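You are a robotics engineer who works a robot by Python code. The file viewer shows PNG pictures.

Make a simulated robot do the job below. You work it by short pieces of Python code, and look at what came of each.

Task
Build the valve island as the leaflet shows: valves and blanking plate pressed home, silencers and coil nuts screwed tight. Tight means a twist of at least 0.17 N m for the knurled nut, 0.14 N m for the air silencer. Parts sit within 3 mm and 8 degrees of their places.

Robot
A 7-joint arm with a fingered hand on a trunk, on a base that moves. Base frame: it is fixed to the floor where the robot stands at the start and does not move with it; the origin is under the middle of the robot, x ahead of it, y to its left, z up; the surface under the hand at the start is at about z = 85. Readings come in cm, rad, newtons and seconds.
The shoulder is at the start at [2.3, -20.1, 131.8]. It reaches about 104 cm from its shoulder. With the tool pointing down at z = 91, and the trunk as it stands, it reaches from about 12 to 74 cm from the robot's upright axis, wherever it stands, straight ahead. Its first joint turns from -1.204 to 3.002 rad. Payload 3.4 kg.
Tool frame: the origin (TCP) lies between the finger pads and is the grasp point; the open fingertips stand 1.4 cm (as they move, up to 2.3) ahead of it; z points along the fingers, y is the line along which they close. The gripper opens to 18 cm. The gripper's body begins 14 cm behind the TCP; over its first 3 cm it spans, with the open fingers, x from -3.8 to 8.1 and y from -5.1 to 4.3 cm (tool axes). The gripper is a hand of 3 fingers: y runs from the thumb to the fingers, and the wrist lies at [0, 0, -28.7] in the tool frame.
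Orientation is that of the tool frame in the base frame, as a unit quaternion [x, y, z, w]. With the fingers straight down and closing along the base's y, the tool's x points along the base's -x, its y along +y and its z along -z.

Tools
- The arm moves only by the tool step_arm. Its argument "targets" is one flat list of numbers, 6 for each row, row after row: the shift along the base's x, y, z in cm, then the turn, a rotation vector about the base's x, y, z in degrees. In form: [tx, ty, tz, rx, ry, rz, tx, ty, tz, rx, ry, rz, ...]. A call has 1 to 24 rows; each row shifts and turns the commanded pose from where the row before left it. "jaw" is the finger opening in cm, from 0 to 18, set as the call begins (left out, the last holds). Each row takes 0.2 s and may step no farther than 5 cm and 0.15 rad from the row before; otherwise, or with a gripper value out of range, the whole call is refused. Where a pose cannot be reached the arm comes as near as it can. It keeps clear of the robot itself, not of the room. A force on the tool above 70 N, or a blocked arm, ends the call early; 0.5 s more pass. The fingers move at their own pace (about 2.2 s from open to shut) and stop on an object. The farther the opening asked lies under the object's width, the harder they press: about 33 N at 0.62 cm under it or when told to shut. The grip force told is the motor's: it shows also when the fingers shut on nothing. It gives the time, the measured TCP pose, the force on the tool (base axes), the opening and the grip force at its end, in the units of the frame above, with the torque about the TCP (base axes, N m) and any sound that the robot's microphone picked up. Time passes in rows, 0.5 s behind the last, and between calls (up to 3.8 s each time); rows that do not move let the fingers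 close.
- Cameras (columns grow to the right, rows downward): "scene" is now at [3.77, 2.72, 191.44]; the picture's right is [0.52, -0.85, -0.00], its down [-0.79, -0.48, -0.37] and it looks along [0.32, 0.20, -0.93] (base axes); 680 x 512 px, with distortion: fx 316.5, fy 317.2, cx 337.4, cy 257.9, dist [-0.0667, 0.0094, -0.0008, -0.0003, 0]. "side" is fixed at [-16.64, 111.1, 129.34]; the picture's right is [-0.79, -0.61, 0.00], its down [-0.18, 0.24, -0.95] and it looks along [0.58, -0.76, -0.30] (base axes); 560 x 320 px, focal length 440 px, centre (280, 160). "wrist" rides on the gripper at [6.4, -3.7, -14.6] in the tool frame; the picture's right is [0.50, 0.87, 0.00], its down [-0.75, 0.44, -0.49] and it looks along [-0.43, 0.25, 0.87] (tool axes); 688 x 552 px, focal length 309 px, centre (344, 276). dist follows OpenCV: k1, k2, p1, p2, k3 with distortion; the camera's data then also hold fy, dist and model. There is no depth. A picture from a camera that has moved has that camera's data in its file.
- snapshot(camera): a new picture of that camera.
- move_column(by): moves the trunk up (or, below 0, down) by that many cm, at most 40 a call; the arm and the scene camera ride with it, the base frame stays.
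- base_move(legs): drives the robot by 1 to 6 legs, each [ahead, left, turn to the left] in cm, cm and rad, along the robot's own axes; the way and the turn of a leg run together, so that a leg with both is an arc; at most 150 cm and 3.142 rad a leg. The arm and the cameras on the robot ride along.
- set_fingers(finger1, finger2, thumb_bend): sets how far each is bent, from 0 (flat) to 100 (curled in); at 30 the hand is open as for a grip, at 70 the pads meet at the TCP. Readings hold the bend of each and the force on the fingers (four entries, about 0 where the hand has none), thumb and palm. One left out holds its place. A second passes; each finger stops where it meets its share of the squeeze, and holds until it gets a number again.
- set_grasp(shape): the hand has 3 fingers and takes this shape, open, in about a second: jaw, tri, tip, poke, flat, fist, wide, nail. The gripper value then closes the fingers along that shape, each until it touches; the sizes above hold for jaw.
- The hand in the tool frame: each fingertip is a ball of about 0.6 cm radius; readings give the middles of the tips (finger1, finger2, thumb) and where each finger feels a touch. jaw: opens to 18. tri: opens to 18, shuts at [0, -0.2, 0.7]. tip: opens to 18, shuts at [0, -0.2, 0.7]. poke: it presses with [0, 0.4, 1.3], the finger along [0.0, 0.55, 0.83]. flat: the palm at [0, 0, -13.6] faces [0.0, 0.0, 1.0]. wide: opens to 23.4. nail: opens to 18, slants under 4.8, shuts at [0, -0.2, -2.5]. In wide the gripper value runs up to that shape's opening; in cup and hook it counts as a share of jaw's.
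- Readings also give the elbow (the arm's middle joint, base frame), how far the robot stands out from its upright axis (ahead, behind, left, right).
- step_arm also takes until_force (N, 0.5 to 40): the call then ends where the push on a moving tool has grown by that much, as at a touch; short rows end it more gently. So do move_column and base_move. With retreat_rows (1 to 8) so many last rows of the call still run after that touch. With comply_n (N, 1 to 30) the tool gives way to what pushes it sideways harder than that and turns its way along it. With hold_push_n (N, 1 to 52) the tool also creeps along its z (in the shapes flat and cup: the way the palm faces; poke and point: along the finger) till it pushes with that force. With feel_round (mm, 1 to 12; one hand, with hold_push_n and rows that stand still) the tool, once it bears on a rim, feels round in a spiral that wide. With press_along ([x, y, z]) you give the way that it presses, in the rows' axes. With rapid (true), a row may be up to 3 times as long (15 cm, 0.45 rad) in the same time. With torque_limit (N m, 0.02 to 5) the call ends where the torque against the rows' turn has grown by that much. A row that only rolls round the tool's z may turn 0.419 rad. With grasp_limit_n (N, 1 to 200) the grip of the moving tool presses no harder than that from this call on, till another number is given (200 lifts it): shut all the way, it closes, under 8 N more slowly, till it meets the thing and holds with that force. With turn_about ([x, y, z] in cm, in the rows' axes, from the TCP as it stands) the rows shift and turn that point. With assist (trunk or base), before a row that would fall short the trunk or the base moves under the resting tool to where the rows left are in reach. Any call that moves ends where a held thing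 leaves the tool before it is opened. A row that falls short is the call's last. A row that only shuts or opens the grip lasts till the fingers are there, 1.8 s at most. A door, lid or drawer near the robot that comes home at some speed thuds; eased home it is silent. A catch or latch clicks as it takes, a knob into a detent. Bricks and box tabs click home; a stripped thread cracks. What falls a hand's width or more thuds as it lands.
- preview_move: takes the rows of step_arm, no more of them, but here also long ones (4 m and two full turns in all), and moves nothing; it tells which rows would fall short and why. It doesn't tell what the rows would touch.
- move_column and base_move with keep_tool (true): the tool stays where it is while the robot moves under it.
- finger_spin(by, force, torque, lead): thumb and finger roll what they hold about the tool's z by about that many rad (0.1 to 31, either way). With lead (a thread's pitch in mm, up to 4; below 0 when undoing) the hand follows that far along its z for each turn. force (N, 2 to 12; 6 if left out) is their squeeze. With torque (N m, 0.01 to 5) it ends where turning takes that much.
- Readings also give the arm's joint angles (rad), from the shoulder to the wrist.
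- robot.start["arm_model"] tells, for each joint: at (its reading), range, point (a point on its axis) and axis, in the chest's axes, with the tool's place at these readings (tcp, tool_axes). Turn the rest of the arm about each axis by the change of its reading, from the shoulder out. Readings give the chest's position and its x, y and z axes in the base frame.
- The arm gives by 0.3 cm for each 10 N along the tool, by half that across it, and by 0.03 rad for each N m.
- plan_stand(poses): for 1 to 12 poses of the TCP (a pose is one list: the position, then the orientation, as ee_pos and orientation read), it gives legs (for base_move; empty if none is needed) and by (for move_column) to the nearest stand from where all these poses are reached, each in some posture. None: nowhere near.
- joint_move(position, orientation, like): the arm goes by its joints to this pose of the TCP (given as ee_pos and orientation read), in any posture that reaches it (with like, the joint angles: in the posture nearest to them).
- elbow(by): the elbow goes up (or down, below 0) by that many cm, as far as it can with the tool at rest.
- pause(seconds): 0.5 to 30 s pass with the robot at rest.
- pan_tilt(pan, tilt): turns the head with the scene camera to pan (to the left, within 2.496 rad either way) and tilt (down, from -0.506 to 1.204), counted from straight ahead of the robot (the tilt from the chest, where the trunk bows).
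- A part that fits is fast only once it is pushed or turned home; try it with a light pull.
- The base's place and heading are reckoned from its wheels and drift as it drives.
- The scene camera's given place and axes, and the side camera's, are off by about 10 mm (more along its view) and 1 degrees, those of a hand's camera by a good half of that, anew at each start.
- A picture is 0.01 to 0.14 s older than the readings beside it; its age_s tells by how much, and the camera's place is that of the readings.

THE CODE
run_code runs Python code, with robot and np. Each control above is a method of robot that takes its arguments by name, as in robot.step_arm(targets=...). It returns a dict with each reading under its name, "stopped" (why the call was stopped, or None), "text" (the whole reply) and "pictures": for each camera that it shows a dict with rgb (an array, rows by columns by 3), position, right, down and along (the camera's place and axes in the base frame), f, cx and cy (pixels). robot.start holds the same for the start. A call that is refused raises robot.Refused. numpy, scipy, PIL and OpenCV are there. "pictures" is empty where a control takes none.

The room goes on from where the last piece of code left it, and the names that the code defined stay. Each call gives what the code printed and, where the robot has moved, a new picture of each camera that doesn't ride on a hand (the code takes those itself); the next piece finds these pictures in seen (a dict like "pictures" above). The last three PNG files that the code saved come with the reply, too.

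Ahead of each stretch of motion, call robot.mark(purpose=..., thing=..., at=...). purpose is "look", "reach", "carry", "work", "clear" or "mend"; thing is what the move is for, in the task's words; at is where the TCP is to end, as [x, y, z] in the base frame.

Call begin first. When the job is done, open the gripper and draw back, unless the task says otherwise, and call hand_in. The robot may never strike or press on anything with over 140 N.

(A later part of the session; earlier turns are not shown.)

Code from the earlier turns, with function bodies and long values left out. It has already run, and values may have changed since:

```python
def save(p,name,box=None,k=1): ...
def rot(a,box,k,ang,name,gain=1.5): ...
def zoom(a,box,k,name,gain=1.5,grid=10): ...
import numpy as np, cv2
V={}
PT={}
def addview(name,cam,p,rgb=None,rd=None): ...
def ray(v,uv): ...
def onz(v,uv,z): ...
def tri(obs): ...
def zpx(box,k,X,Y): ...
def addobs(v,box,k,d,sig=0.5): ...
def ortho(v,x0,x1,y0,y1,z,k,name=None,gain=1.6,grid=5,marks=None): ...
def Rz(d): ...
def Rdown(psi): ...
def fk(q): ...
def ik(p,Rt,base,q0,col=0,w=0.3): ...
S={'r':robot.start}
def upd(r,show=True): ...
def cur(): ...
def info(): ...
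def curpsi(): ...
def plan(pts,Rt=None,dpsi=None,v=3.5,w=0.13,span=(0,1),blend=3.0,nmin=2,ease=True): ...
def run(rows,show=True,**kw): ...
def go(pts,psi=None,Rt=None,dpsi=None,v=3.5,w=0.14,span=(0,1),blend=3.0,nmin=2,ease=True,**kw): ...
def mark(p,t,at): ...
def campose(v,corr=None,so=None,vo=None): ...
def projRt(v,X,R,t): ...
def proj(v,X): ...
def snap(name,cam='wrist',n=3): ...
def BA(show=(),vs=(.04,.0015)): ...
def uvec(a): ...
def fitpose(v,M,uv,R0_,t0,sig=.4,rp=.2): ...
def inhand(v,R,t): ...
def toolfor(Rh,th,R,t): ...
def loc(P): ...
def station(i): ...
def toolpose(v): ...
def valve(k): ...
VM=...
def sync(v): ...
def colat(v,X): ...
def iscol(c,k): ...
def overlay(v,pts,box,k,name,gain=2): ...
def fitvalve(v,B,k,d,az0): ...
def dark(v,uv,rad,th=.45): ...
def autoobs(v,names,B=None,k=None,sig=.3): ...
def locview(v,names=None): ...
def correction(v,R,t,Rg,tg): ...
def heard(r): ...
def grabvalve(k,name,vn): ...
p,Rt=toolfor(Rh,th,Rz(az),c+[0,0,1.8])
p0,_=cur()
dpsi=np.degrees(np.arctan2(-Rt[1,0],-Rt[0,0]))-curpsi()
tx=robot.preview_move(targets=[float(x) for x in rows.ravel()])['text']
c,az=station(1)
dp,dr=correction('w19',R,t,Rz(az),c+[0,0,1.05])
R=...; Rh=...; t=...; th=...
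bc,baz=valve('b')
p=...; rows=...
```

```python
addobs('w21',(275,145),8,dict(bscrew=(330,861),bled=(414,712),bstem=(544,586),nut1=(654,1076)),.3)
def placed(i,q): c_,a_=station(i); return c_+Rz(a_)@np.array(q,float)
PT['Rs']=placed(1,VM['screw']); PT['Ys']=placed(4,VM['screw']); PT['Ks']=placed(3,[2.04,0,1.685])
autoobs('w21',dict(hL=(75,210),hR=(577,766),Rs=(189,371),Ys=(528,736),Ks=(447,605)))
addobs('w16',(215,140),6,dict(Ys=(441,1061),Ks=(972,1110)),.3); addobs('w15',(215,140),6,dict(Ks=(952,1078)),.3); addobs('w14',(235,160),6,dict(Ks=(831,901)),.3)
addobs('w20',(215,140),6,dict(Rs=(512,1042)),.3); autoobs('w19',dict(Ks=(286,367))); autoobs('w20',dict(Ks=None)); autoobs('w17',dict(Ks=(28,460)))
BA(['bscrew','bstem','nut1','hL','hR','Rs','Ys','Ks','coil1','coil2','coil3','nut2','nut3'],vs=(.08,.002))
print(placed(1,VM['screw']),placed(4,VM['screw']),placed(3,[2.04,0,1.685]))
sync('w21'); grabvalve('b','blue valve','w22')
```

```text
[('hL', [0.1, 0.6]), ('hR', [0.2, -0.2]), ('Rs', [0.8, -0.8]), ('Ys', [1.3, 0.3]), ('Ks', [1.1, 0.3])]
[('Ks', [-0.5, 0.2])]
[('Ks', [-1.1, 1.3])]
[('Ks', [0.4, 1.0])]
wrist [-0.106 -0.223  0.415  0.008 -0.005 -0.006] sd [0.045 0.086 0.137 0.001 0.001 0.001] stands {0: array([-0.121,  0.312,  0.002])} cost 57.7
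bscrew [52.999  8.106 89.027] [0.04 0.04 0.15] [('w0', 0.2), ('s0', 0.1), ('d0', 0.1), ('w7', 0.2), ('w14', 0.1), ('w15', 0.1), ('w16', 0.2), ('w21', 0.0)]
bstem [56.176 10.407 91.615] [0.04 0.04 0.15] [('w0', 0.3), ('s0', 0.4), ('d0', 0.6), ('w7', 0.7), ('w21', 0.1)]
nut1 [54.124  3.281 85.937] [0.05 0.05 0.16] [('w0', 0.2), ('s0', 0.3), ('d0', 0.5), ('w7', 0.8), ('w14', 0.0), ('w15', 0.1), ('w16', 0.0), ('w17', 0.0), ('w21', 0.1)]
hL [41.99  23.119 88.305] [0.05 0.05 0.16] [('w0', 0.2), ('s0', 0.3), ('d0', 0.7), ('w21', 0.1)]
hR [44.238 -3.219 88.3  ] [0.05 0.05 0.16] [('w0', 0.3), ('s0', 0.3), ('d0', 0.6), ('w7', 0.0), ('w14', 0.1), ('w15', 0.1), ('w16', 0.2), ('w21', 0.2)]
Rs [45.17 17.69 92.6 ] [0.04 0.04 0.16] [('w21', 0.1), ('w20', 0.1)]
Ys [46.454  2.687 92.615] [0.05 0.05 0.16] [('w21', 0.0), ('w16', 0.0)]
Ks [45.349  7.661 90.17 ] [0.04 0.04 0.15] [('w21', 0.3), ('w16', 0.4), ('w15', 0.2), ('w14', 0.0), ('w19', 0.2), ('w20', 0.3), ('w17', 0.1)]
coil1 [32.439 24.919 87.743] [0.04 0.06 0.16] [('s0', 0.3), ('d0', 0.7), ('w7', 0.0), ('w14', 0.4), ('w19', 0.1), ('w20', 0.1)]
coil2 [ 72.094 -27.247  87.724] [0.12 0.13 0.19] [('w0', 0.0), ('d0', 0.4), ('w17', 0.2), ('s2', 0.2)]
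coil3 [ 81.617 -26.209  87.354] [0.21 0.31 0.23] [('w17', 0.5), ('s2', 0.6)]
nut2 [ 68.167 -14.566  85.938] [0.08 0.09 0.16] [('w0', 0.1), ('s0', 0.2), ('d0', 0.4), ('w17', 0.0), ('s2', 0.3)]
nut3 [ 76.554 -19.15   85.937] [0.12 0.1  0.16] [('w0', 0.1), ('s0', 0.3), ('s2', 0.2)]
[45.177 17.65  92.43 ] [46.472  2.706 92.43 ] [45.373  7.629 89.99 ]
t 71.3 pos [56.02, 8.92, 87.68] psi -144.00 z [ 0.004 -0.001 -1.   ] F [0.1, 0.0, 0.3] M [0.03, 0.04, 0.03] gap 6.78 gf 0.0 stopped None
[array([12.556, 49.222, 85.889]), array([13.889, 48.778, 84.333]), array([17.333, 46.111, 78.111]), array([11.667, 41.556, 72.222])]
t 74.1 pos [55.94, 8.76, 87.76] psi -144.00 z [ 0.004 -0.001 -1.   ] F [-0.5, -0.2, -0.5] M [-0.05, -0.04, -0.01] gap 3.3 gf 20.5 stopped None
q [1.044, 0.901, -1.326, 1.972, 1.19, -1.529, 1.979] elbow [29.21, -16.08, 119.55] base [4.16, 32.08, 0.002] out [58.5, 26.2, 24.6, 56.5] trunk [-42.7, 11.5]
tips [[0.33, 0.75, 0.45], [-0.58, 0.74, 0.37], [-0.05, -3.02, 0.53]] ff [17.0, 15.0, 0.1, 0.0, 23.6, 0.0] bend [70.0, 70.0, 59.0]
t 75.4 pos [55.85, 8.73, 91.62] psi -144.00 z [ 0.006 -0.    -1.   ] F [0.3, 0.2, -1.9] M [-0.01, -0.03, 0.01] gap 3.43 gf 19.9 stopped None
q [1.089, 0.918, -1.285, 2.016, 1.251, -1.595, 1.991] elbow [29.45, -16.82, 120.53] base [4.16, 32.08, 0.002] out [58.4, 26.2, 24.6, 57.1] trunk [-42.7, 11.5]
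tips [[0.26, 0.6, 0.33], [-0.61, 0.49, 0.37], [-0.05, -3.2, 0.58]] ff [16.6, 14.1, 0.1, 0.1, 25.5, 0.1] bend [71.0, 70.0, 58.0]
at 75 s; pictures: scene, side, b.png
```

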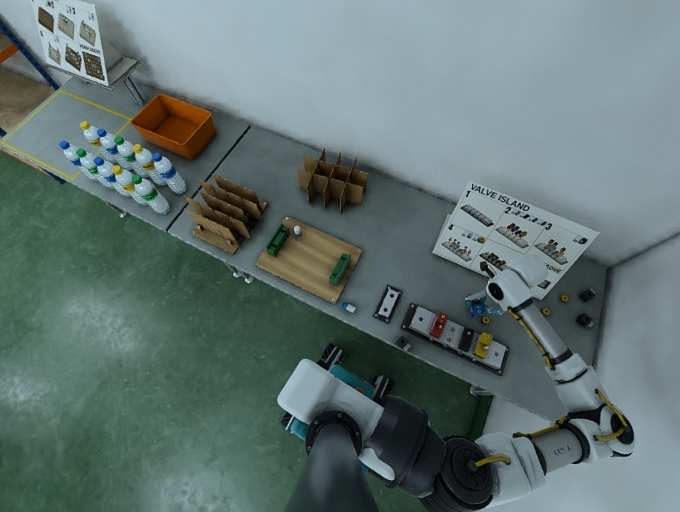

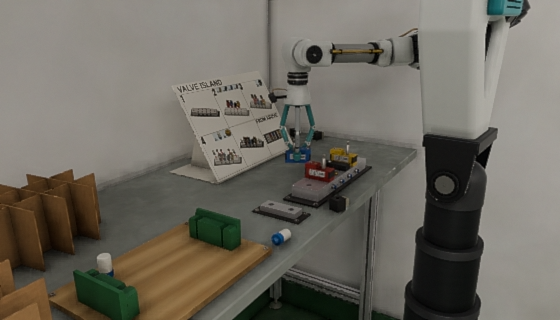

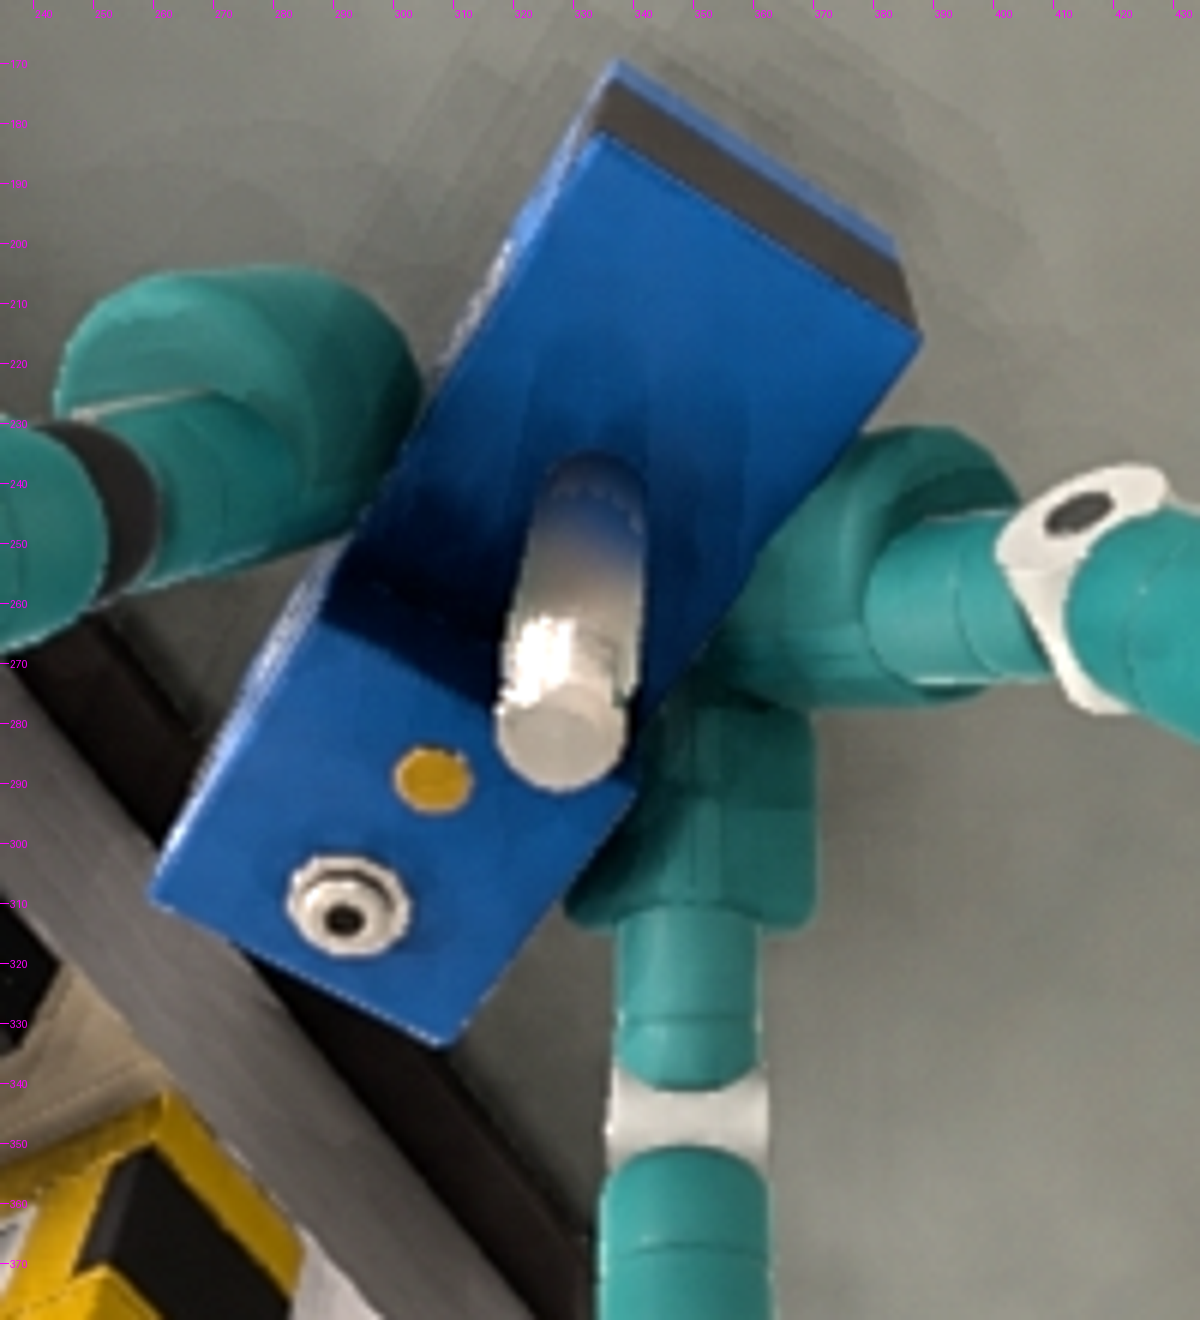

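```python
R,t,Rh,th=fitvalve('w22',(235,160),6,dict(screw=(343,919),led=(433,779),stem=(562,743),f1=(597,131),f2=(926,337),b1=(147,896),b2=(450,1050),g1=(618,57),g2=(894,240)),-144)
sync('w22')
c,az=station(2)
p,Rt=toolfor(Rh,th,Rz(az),c+[0,0,1.9]); print(p)
p0,_=cur(); dpsi=np.degrees(np.arctan2(-Rt[1,0],-Rt[0,0]))-curpsi()
rows=plan([[p0[0]-1,p0[1]+1.5,96.5],[p[0]+1,p[1],96.5],p],Rt,dpsi,blend=3,w=.148,span=(0,.78))
tx=robot.preview_move(targets=[float(x) for x in rows[:24].ravel()])['text']; print(len(rows),dpsi,tx)
if 'every row' in tx:
    r=run(np.vstack([rows,np.zeros(6)])); info()
    snap('w23'); save(V['w23'],'a.png',k=2); zoom(V['w23'],(215,140,455,380),6,'b.png',1.8)
```

```text
res [ 0.6 -0.4  0.5 -0.3 -0.2 -0.   0.1 -0.3  0.1  0.6 -0.5  0.6 -0.2 -0.2 -0.5 -0.   0.3  0.1] sd [0.01 0.02 0.03] [0.2 0.2 0.1]
world t [55.028  9.729 88.78 ] ypr [-145.895    1.295    0.973]
in hand t [-0.312 -1.341  2.756] ypr [-1.936  0.937  0.6  ]
[42.391 13.753 92.941]
25 150.89629274401636 every row is in reach
fingertips at the last pose, as now bent (base frame): [[42.0, 14.2, 92.8], [42.9, 14.3, 92.9], [42.7, 10.6, 92.7]]
t 78.6 pos [49.05, 11.98, 96.4] psi -41.84 z [ 0.004 -0.001 -1.   ] F [0.4, 0.3, -1.3] M [0.05, -0.02, 0.03] gap 3.37 gf 19.9 stopped None
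t 81.4 pos [42.45, 13.71, 93.04] psi 6.65 z [ 0.018 -0.003 -1.   ] F [-0.4, -0.2, -1.4] M [0.04, 0.03, 0.02] gap 3.36 gf 19.4 stopped None
q [1.138, 1.031, -1.466, 2.463, 1.194, -1.576, -0.269] elbow [26.52, -19.4, 123.09] base [4.16, 32.08, 0.002] out [44.0, 26.2, 24.6, 59.1] trunk [-42.7, 11.5]
tips [[0.33, 0.46, 0.48], [-0.7, 0.53, 0.48], [-0.05, -3.2, 0.58]] ff [15.7, 14.2, 0.1, 0.0, 26.0, 0.1] bend [71.0, 70.0, 58.0]
at 81 s; pictures: scene, side, a.png, b.png
```

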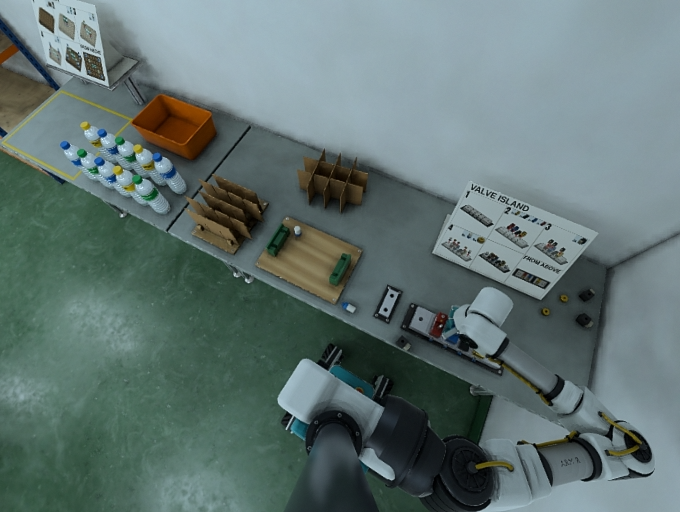

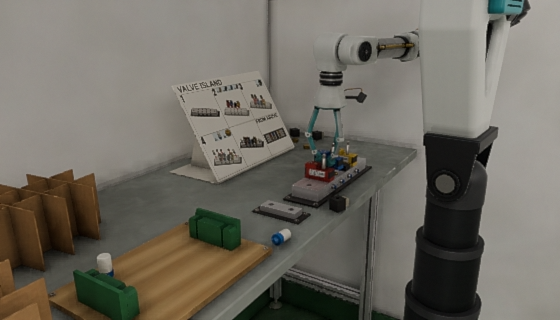

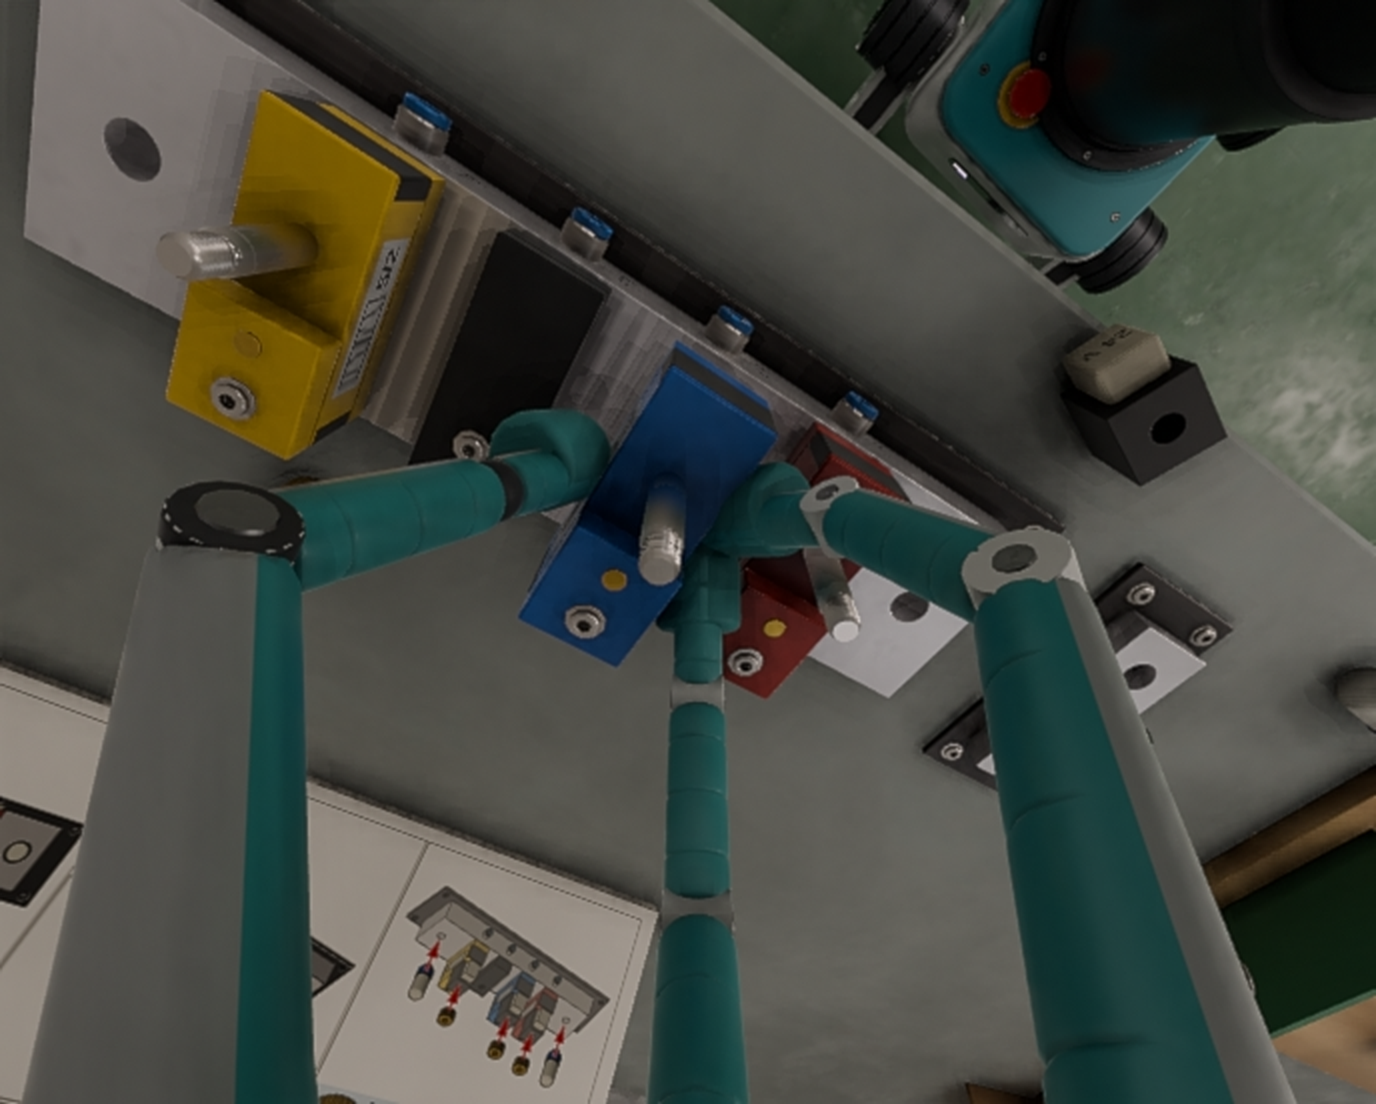

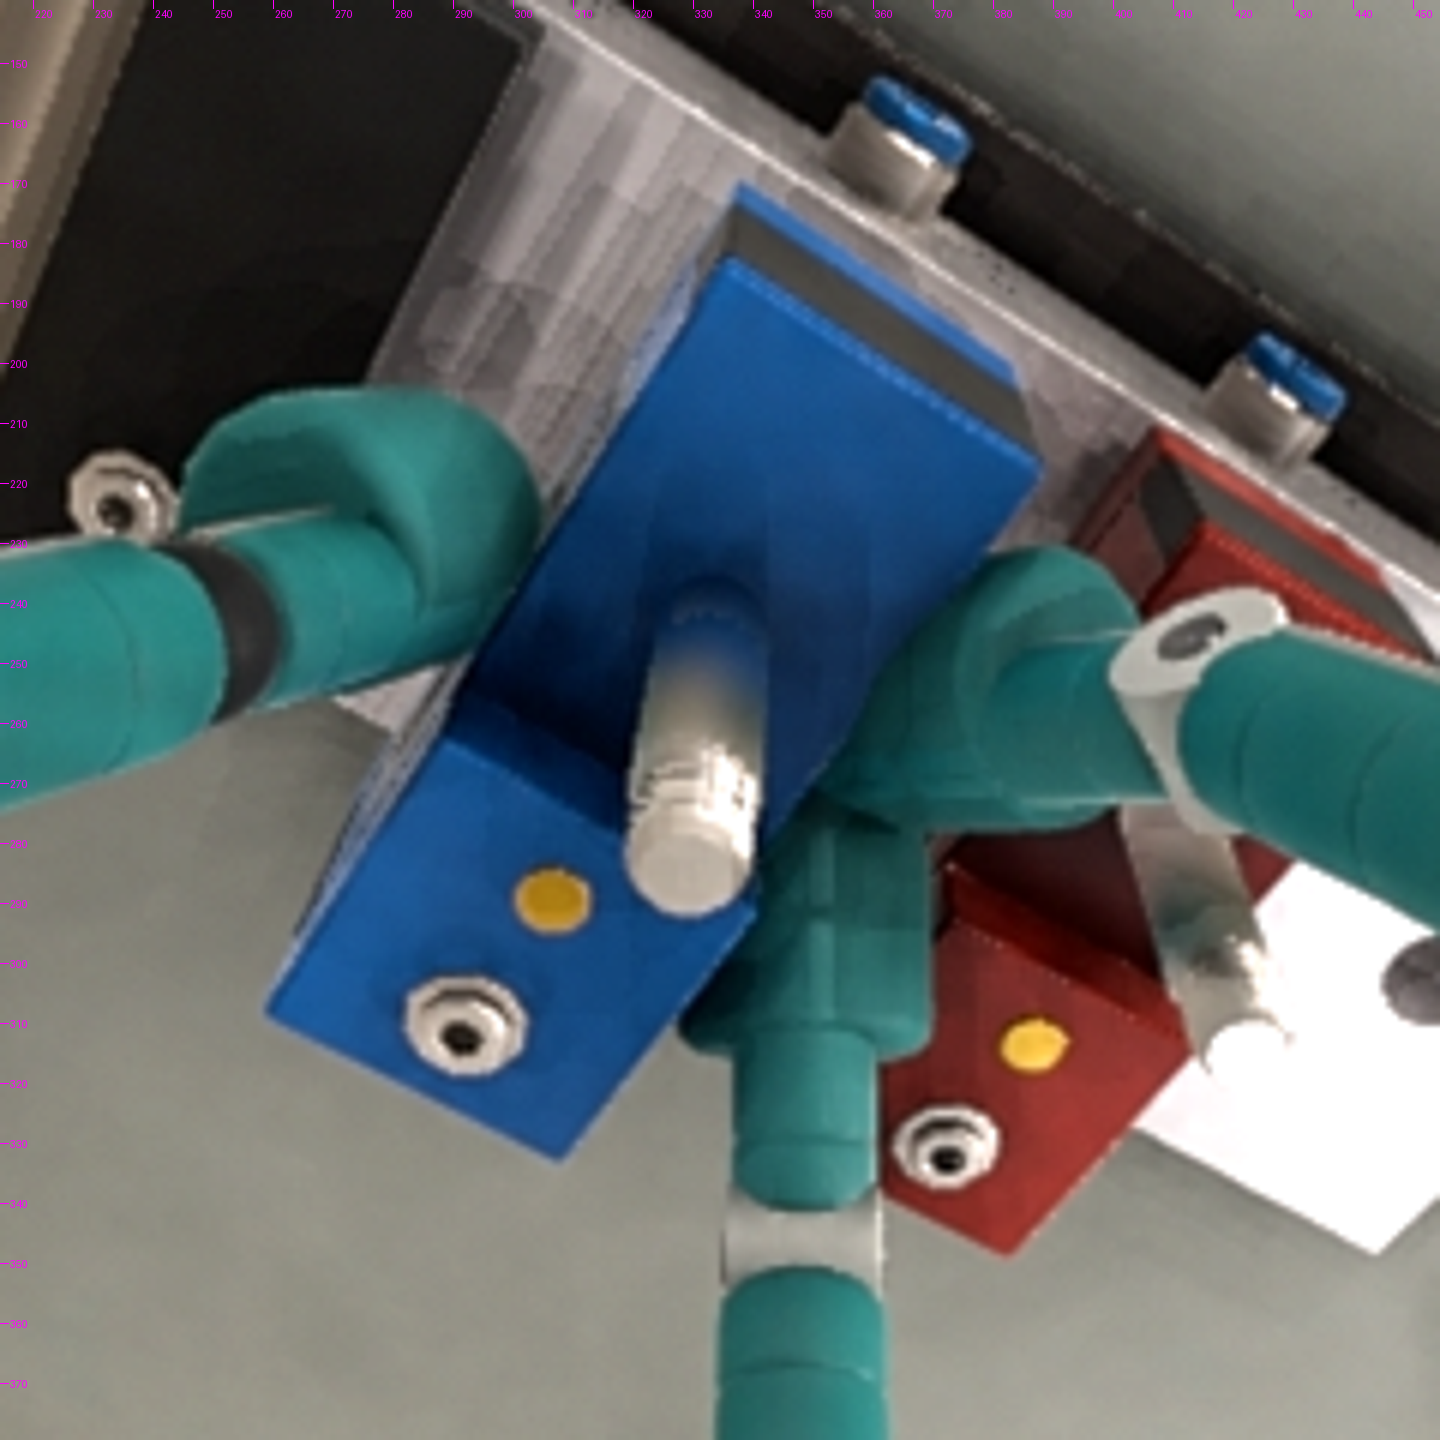

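```python
autoobs('w23',dict(hR=(132,149),Ys=(226,402),Rs=(745,666),hL=(908,607),coil1=(1168,428),honear=(1139,677),hs4=(1206,637),hs1=(951,752)))
addobs('w23',(215,140),6,dict(Ks=(115,513)),.3)
locview('w23')
R,t,Rh,th=fitvalve('w23',(215,140),6,dict(screw=(460,1039),led=(553,901),stem=(688,868),f1=(727,253),f2=(1047,466),b1=(261,1014),b2=(562,1166),g1=(740,180),g2=(1012,364)),5)
c,az=station(2); print(loc(t),az); dp,dr=correction('w23',R,t,Rz(az),c+[0,0,1.1]); print(dp,dr)
if np.linalg.norm(dp[:2])<.5 and np.abs(dr).max()<4:
    mark('work','blue valve',cur()[0]+dp-[0,0,1.0])
    r=run([np.r_[dp,dr]]+[[0,0,-0.15,0,0,0]]*15,until_force=24); print(heard(r)); info()
    snap('w24'); zoom(V['w24'],(215,140,455,380),6,'b.png',1.8)
```

```text
[('hR', [0.5, 0.4]), ('Ys', [0.7, -0.1]), ('Rs', [0.4, 0.3]), ('hL', [1.6, -0.9]), ('coil1', [0.3, 0.2]), ('honear', [0.4, -0.2]), ('hs4', [0.3, 1.0]), ('hs1', [1.5, 1.3])]
view off [-0.006 -0.044 -0.022  0.    -0.    -0.001] [('hR', 0.2), ('Ys', 0.0), ('Rs', 0.2), ('hL', 0.9), ('coil1', 0.1), ('honear', 0.5), ('hs4', 0.3), ('hs1', 0.3), ('Ks', 0.5)]
res [ 0.4 -0.6  0.1 -0.6  0.   0.  -0.4  0.1  0.2  0.3 -0.3  0.4 -0.1  0.2 -0.4 -0.2  0.4  0.3] sd [0.02 0.01 0.03] [0.2 0.2 0.1]
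world t [42.845 12.351 90.252] ypr [ 3.716 -0.058 -0.216]
in hand t [-0.338 -1.376  2.78 ] ypr [-2.922  0.88  -0.11 ]
[-0.071 -0.077  1.947] 4.950832837653891
[ 0.039  0.061 -0.842] [0.211 0.074 1.235]
t 85.1 pos [42.36, 13.63, 91.27] psi 7.46 z [ 0.022 -0.005 -1.   ] F [-1.8, -4.0, 2.6] M [-0.01, -0.02, -0.13] gap 3.45 gf 19.7 stopped stopped in row 15: the force on the tool changed by as much as was asked; the commanded pose now lies on the row's line, as far along as the tool got
[]
q [1.103, 1.025, -1.485, 2.445, 1.14, -1.557, -0.288] elbow [26.36, -18.95, 122.16] base [4.15, 32.08, 0.002] out [43.9, 26.2, 24.6, 59.0] trunk [-42.9, 11.4]
tips [[0.23, 0.66, 0.45], [-0.57, 0.6, 0.34], [-0.01, -3.11, 0.63]] ff [0.0, 0.1, 0.1, 0.0, 22.2, 0.0] bend [71.0, 70.0, 58.0]
at 85 s; pictures: scene, side, b.png
```

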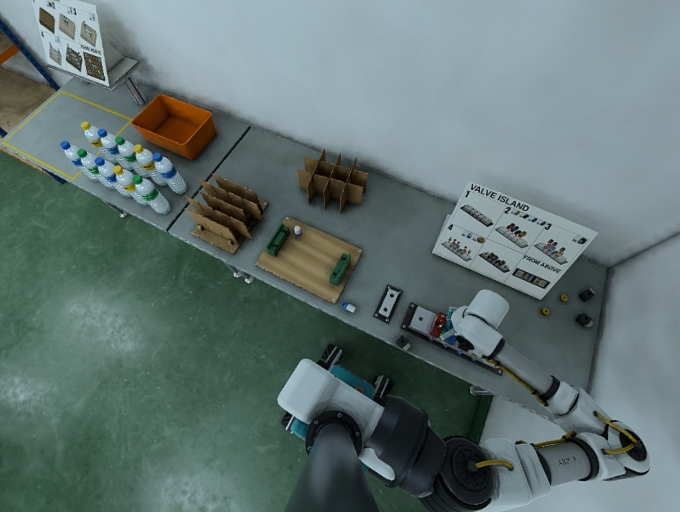

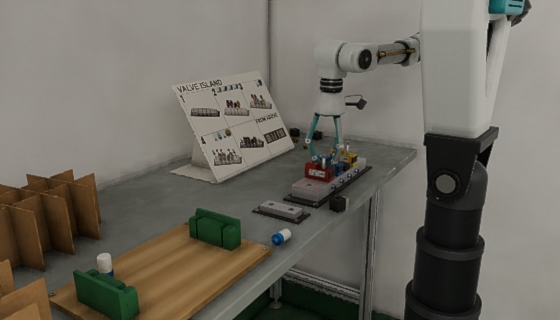

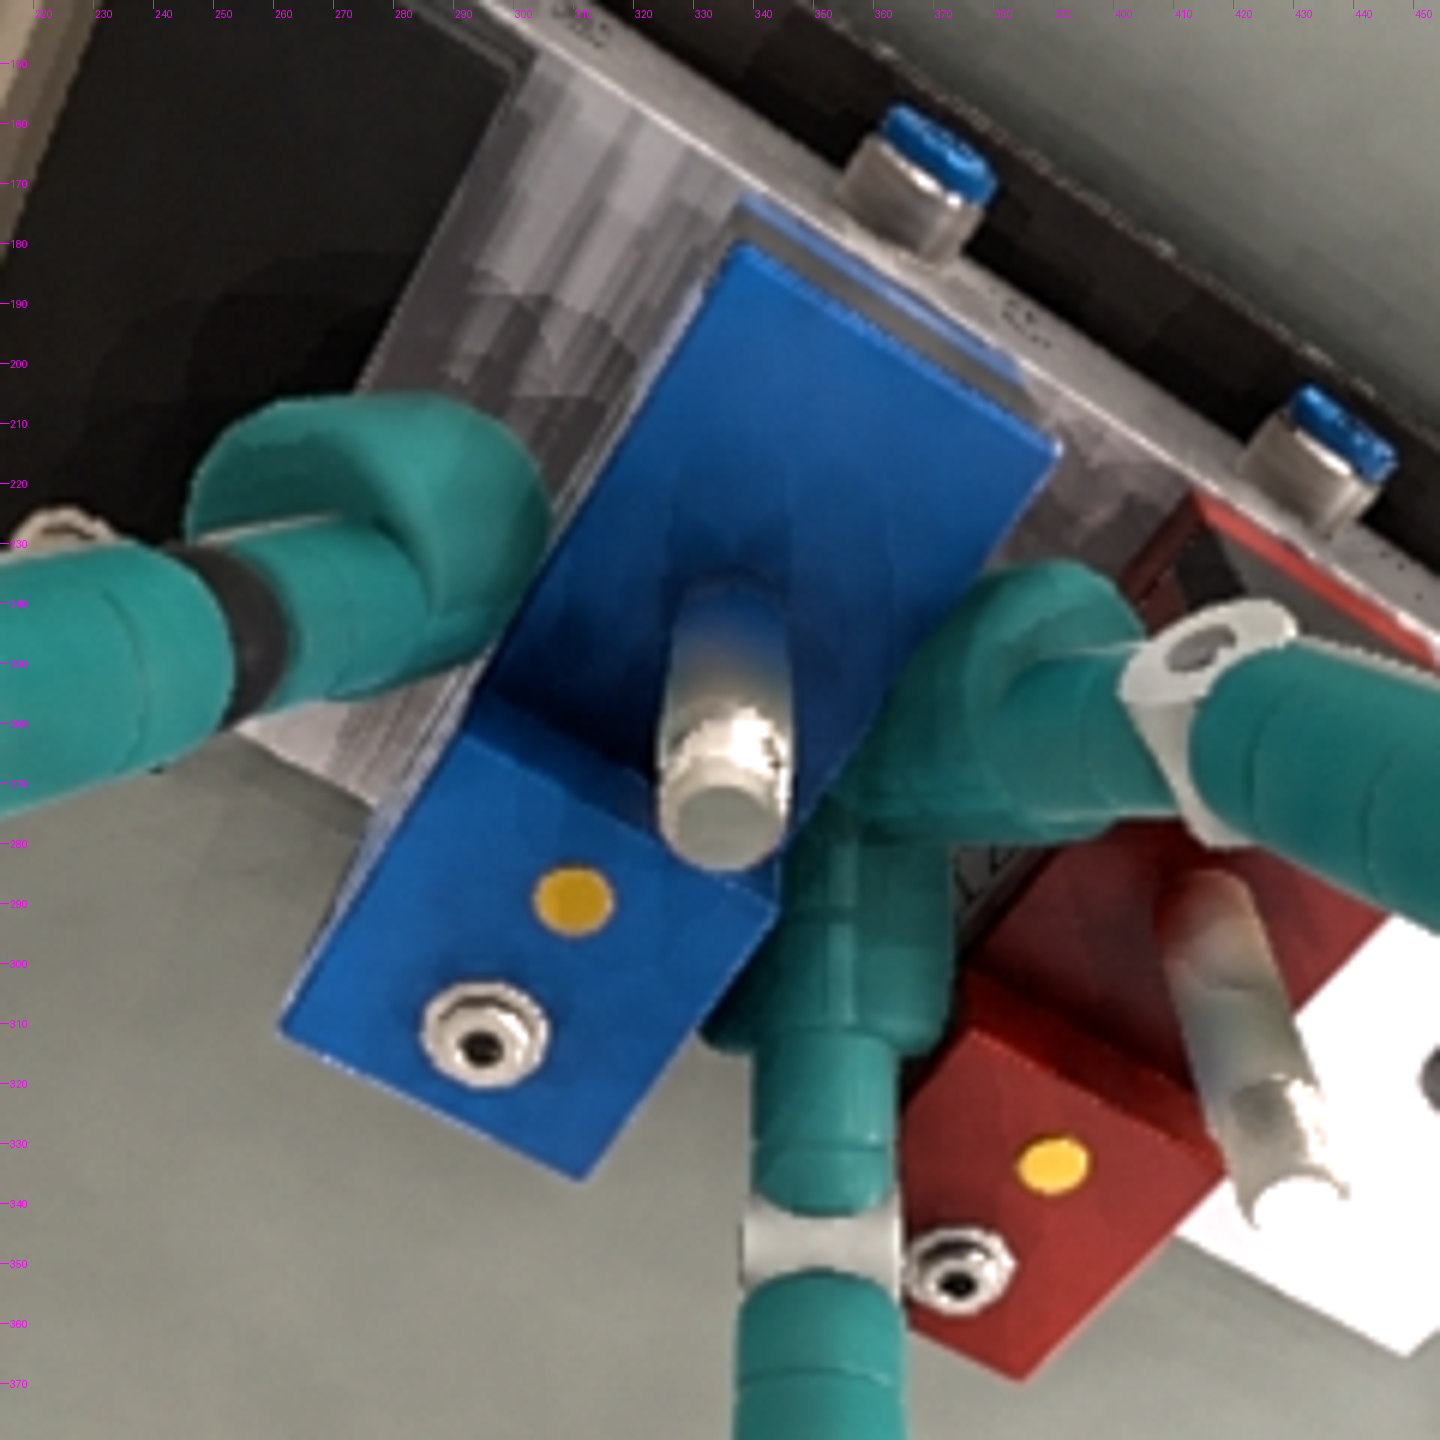

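```python
autoobs('w24',dict(hR=None,Ys=None,Rs=None,coil1=None,hs1=None,hs4=None)); locview('w24')
R,t,Rh,th=fitvalve('w24',(215,140),6,dict(screw=(481,1048),led=(573,901),stem=(722,824),f1=(739,238),f2=(1066,451),b1=(275,1028),b2=(582,1186),g1=(747,192),g2=(1018,368)),5)
print(loc(t)); print(S['r']['text'])
dp,dr=correction('w24',R,t,Rz(az),c+[0,0,loc(t)[2]]); print(dp,dr)
snap('d24','side'); zoom(V['d24'],(290,130,370,200),14,'a.png',1.7)
```

```text
[('hR', [3.0, 0.8]), ('Ys', [2.7, 1.0]), ('Rs', [2.0, 1.1]), ('coil1', [1.9, 1.1]), ('hs1', [1.0, 0.8]), ('hs4', [1.2, 1.1])]
view off [ 0.039 -0.117 -0.016 -0.001  0.     0.001] [('hR', 0.2), ('Ys', 0.2), ('Rs', 0.1), ('coil1', 0.1), ('hs1', 0.1), ('hs4', 0.1)]
res [ 0.1 -0.6  0.2 -0.7 -0.   0.2  0.   0.2 -0.2 -0.  -0.4  0.6  0.2  0.1 -0.5 -0.4  0.6  0.7] sd [0.01 0.01 0.03] [0.2 0.2 0.1]
world t [42.903 12.449 88.72 ] ypr [ 5.331 -4.251  0.888]
in hand t [-0.385 -1.218  2.634] ypr [-2.093 -2.986  1.113]
[-0.005  0.015  0.415]
time: 85.1
ee_pos: [42.36, 13.63, 91.27]
orientation: [-0.065, 0.998, -0.003, 0.011]
wrist_force: [-1.8, -4.0, 2.6]
moment: [-0.01, -0.02, -0.13]
finger_gap: 3.45
grasp_force: 19.7
shape: jaw
bend: [71.0, 70.0, 58.0]
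finger forces: [0.0, 0.1, 0.1, 0.0, 22.2, 0.0]
fingertips: [[0.23, 0.66, 0.45], [-0.57, 0.6, 0.34], [-0.01, -3.11, 0.63]]
touch: [-, -, [-0.04, -2.79, 0.64]]
joint angles: [1.103, 1.025, -1.485, 2.445, 1.14, -1.557, -0.288]
elbow: [26.36, -18.95, 122.16]
joints allow a turn about the tool's z of: [3.491, -2.793]
trunk travel left (down, up): [-42.9, 11.4]
robot x, y, heading: [4.15, 32.08, 0.002]
stands out: [43.9, 26.2, 24.6, 59.0]
chest position: [4.21, 31.54, 132.27]
chest axes: [[1.0, -0.0006, -0.0095], [0.0006, 1.0, 0.0053], [0.0095, -0.0053, 0.9999]]
head pan, tilt: [0.548, 1.187]
stopped in row 15: the force on the tool changed by as much as was asked; the commanded pose now lies on the row's line, as far along as the tool got
[0.205 0.047 0.01 ] [-1.265  4.154 -0.413]
at 85 s; pictures: a.png
```

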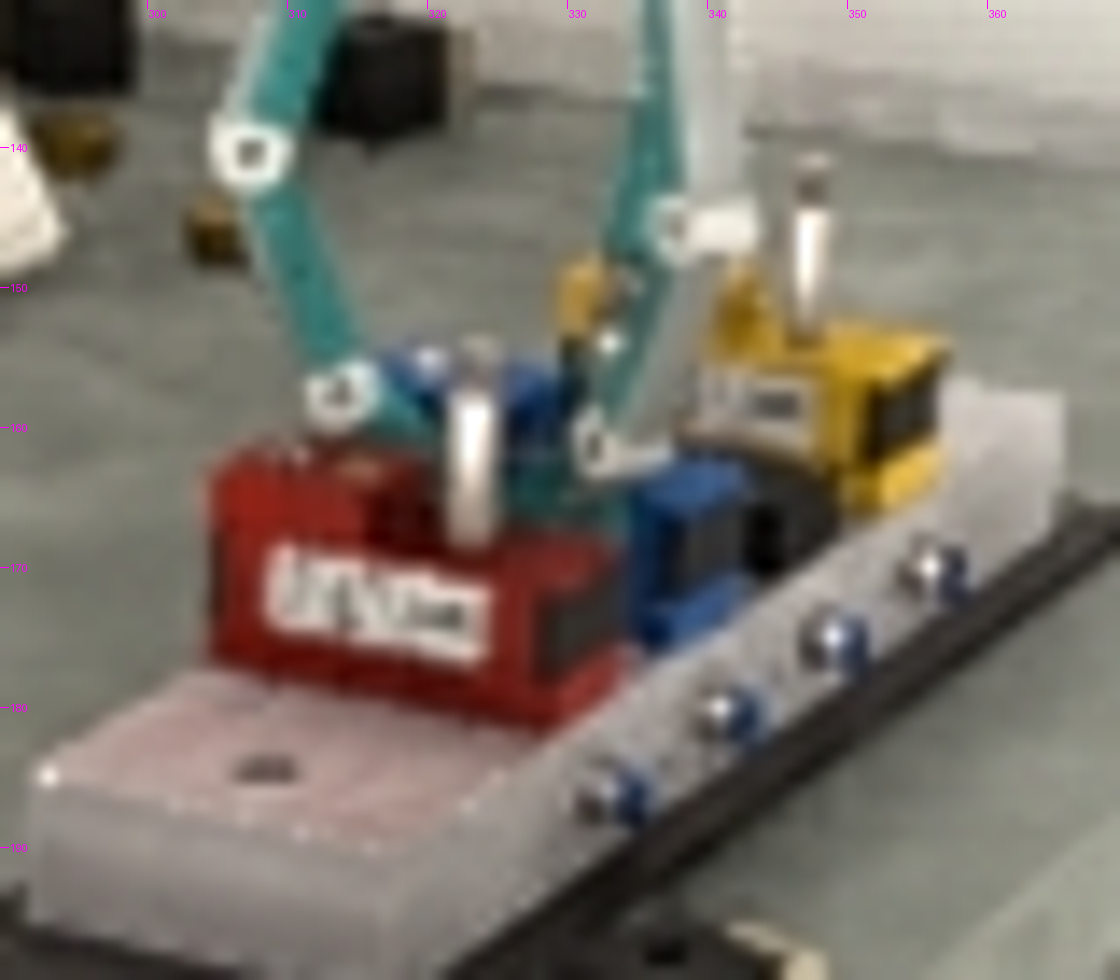

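```python
r=run([[0.05,0.03,-0.15,-0.3,1.2,0]]*3+[[0,0,-0.15,0,0,0]]*9,until_force=31); print(heard(r)); info()
snap('w25'); zoom(V['w25'],(215,140,455,380),6,'b.png',1.8)
```

```text
t 87.8 pos [42.5, 13.52, 91.43] psi 7.33 z [-0.031 -0.01  -0.999] F [-3.6, -5.3, 3.9] M [0.22, -0.2, -0.2] gap 3.46 gf 20.0 stopped stopped in row 11: the force on the tool changed by as much as was asked; the commanded pose now lies on the row's line, as far along as the tool got
[]
q [1.119, 0.998, -1.468, 2.4, 1.222, -1.581, -0.311] elbow [27.18, -18.94, 121.96] base [4.15, 32.09, 0.002] out [44.3, 26.2, 24.6, 58.5] trunk [-42.9, 11.4]
tips [[0.37, 0.6, 0.41], [-0.38, 0.62, 0.28], [-0.01, -3.11, 0.63]] ff [0.0, 0.1, 0.0, 0.1, 22.1, 0.1] bend [71.0, 70.0, 58.0]
at 88 s; pictures: scene, side, b.png
```

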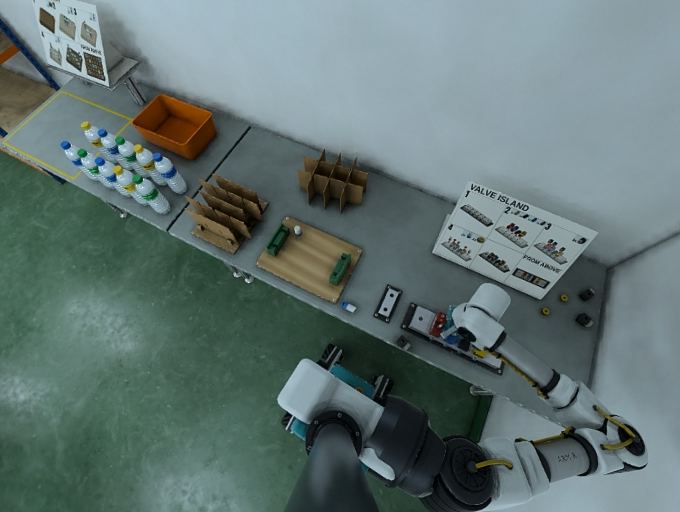

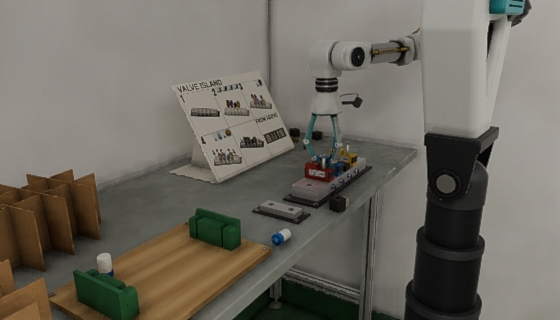

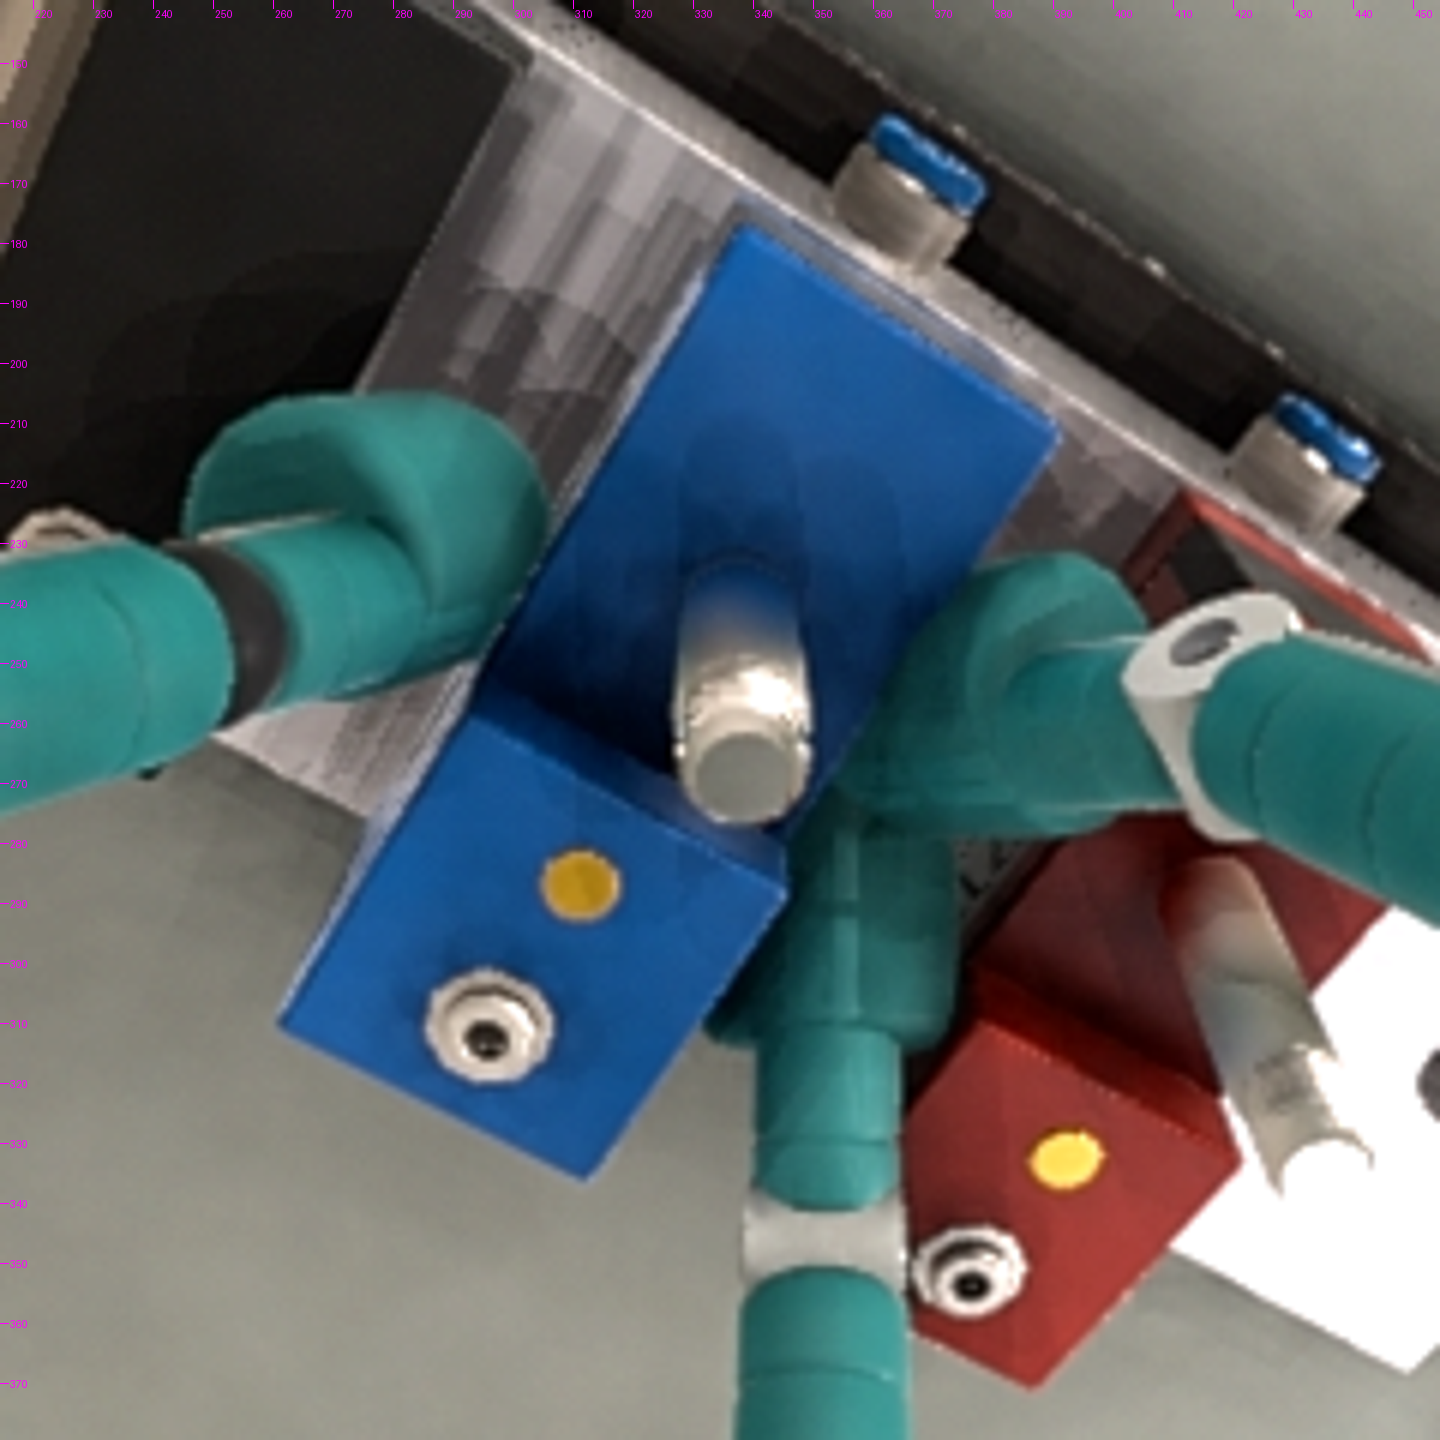

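```python
autoobs('w25',dict(hR=None,Ys=None,Rs=None,coil1=None,hs1=None,hs4=None)); locview('w25')
R,t,Rh,th=fitvalve('w25',(215,140),6,dict(screw=(486,1041),led=(581,886),stem=(744,773),f1=(737,221),f2=(1066,429),b1=(274,1024),b2=(587,1187)),5)
print(loc(t))
snap('d25','side'); zoom(V['d25'],(290,130,370,200),14,'a.png',1.7)
```

```text
[('hR', [-0.5, -2.9]), ('Ys', [-1.6, -3.3]), ('Rs', [-1.0, -1.7]), ('coil1', [-0.3, -1.9]), ('hs1', [-0.6, -1.0]), ('hs4', [-0.1, -0.8])]
view off [ 0.049  0.135  0.044 -0.002 -0.001  0.001] [('hR', 0.3), ('Ys', 0.3), ('Rs', 0.3), ('coil1', 0.2), ('hs1', 0.2), ('hs4', 0.1)]
res [ 0.1 -0.6 -0.1 -0.5 -0.2  0.1  0.6 -0.1 -0.4  0.1 -0.3  1.   0.2 -0. ] sd [0.02 0.02 0.03] [0.3 0.2 0.1]
world t [42.929 12.427 88.717] ypr [ 5.48  -4.399  1.111]
in hand t [-0.444 -1.239  2.621] ypr [-1.947 -6.4    1.386]
[ 0.019 -0.009  0.412]
at 88 s; pictures: a.png
```

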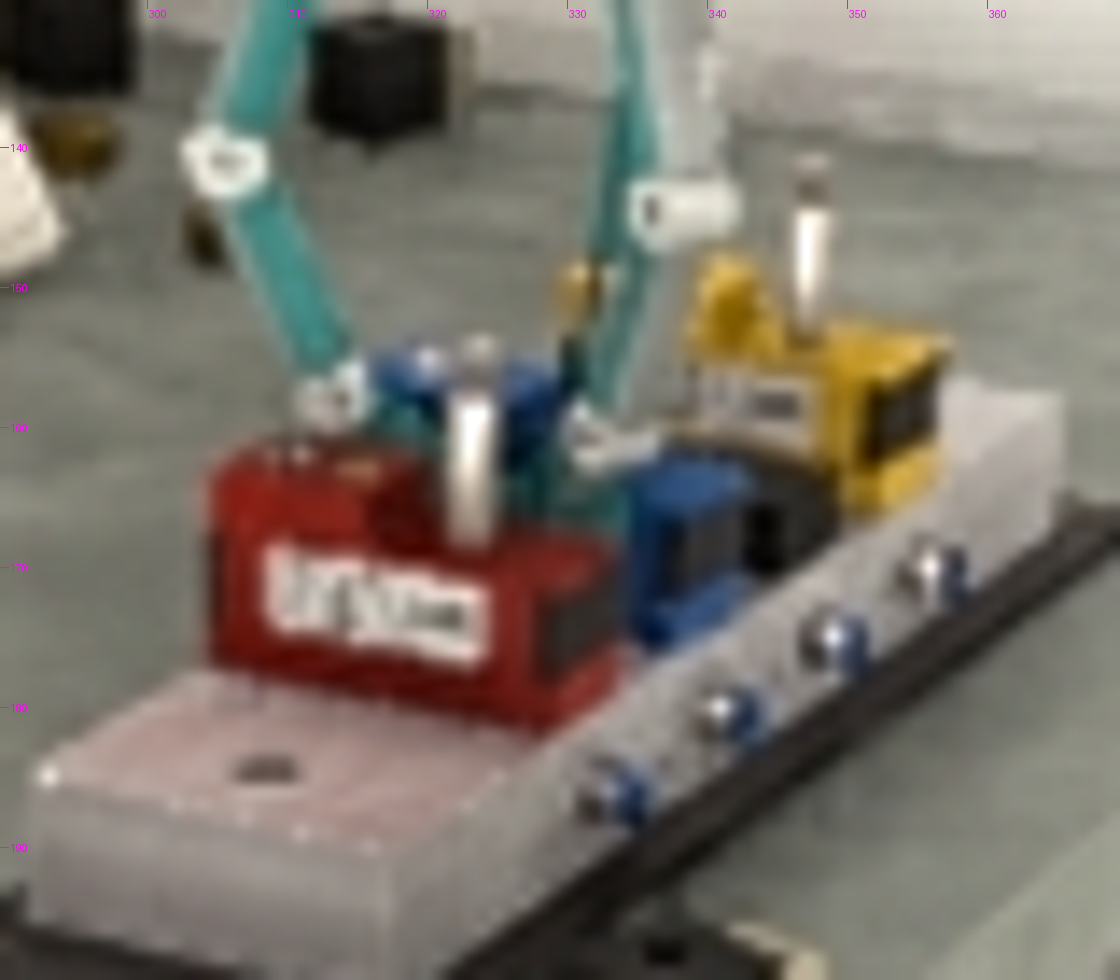

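```python
top=placed(2,[1.95,0,3.87+0.55])
mark('mend','blue valve',top+[0,0,1.4])
r=upd(robot.set_fingers(finger1=66,finger2=66,thumb_bend=54)); info()
p,_=cur()
r=go([[p[0],p[1],94.8]],v=1.5,Rt=Rdown(5)); info()
snap('w26'); zoom(V['w26'],(215,140,455,380),6,'b.png',1.8)
```

```text
t 89.1 pos [42.23, 13.73, 91.47] psi 7.79 z [-0.045 -0.013 -0.999] F [-7.3, -4.9, 8.3] M [0.27, -0.2, -0.07] gap 3.27 gf 7.1 stopped None
q [1.122, 0.993, -1.464, 2.395, 1.237, -1.588, -0.318] elbow [27.37, -18.72, 121.97] base [4.15, 32.08, 0.002] out [44.3, 26.2, 24.6, 58.3] trunk [-42.9, 11.4]
tips [[1.39, 0.74, 0.73], [-0.84, 0.52, 0.5], [0.03, -3.82, 0.63]] ff [0.1, 14.4, 0.0, 0.0, 0.1, 0.1] bend [66.0, 69.0, 55.0]
t 90.5 pos [42.46, 13.83, 94.68] psi 5.62 z [-0.004 -0.004 -1.   ] F [0.4, -0.1, -0.5] M [0.01, -0.02, -0.04] gap 3.55 gf 0.0 stopped None
q [1.157, 1.016, -1.421, 2.456, 1.267, -1.614, -0.251] elbow [27.07, -19.19, 123.27] base [4.16, 32.09, 0.002] out [44.2, 26.2, 24.6, 58.9] trunk [-42.9, 11.4]
tips [[1.39, 0.74, 0.73], [-0.96, 1.32, 0.88], [0.06, -4.13, 0.66]] ff [0.0, 0.0, 0.0, 0.1, 0.1, 0.1] bend [66.0, 66.0, 55.0]
at 91 s; pictures: scene, side, b.png
```

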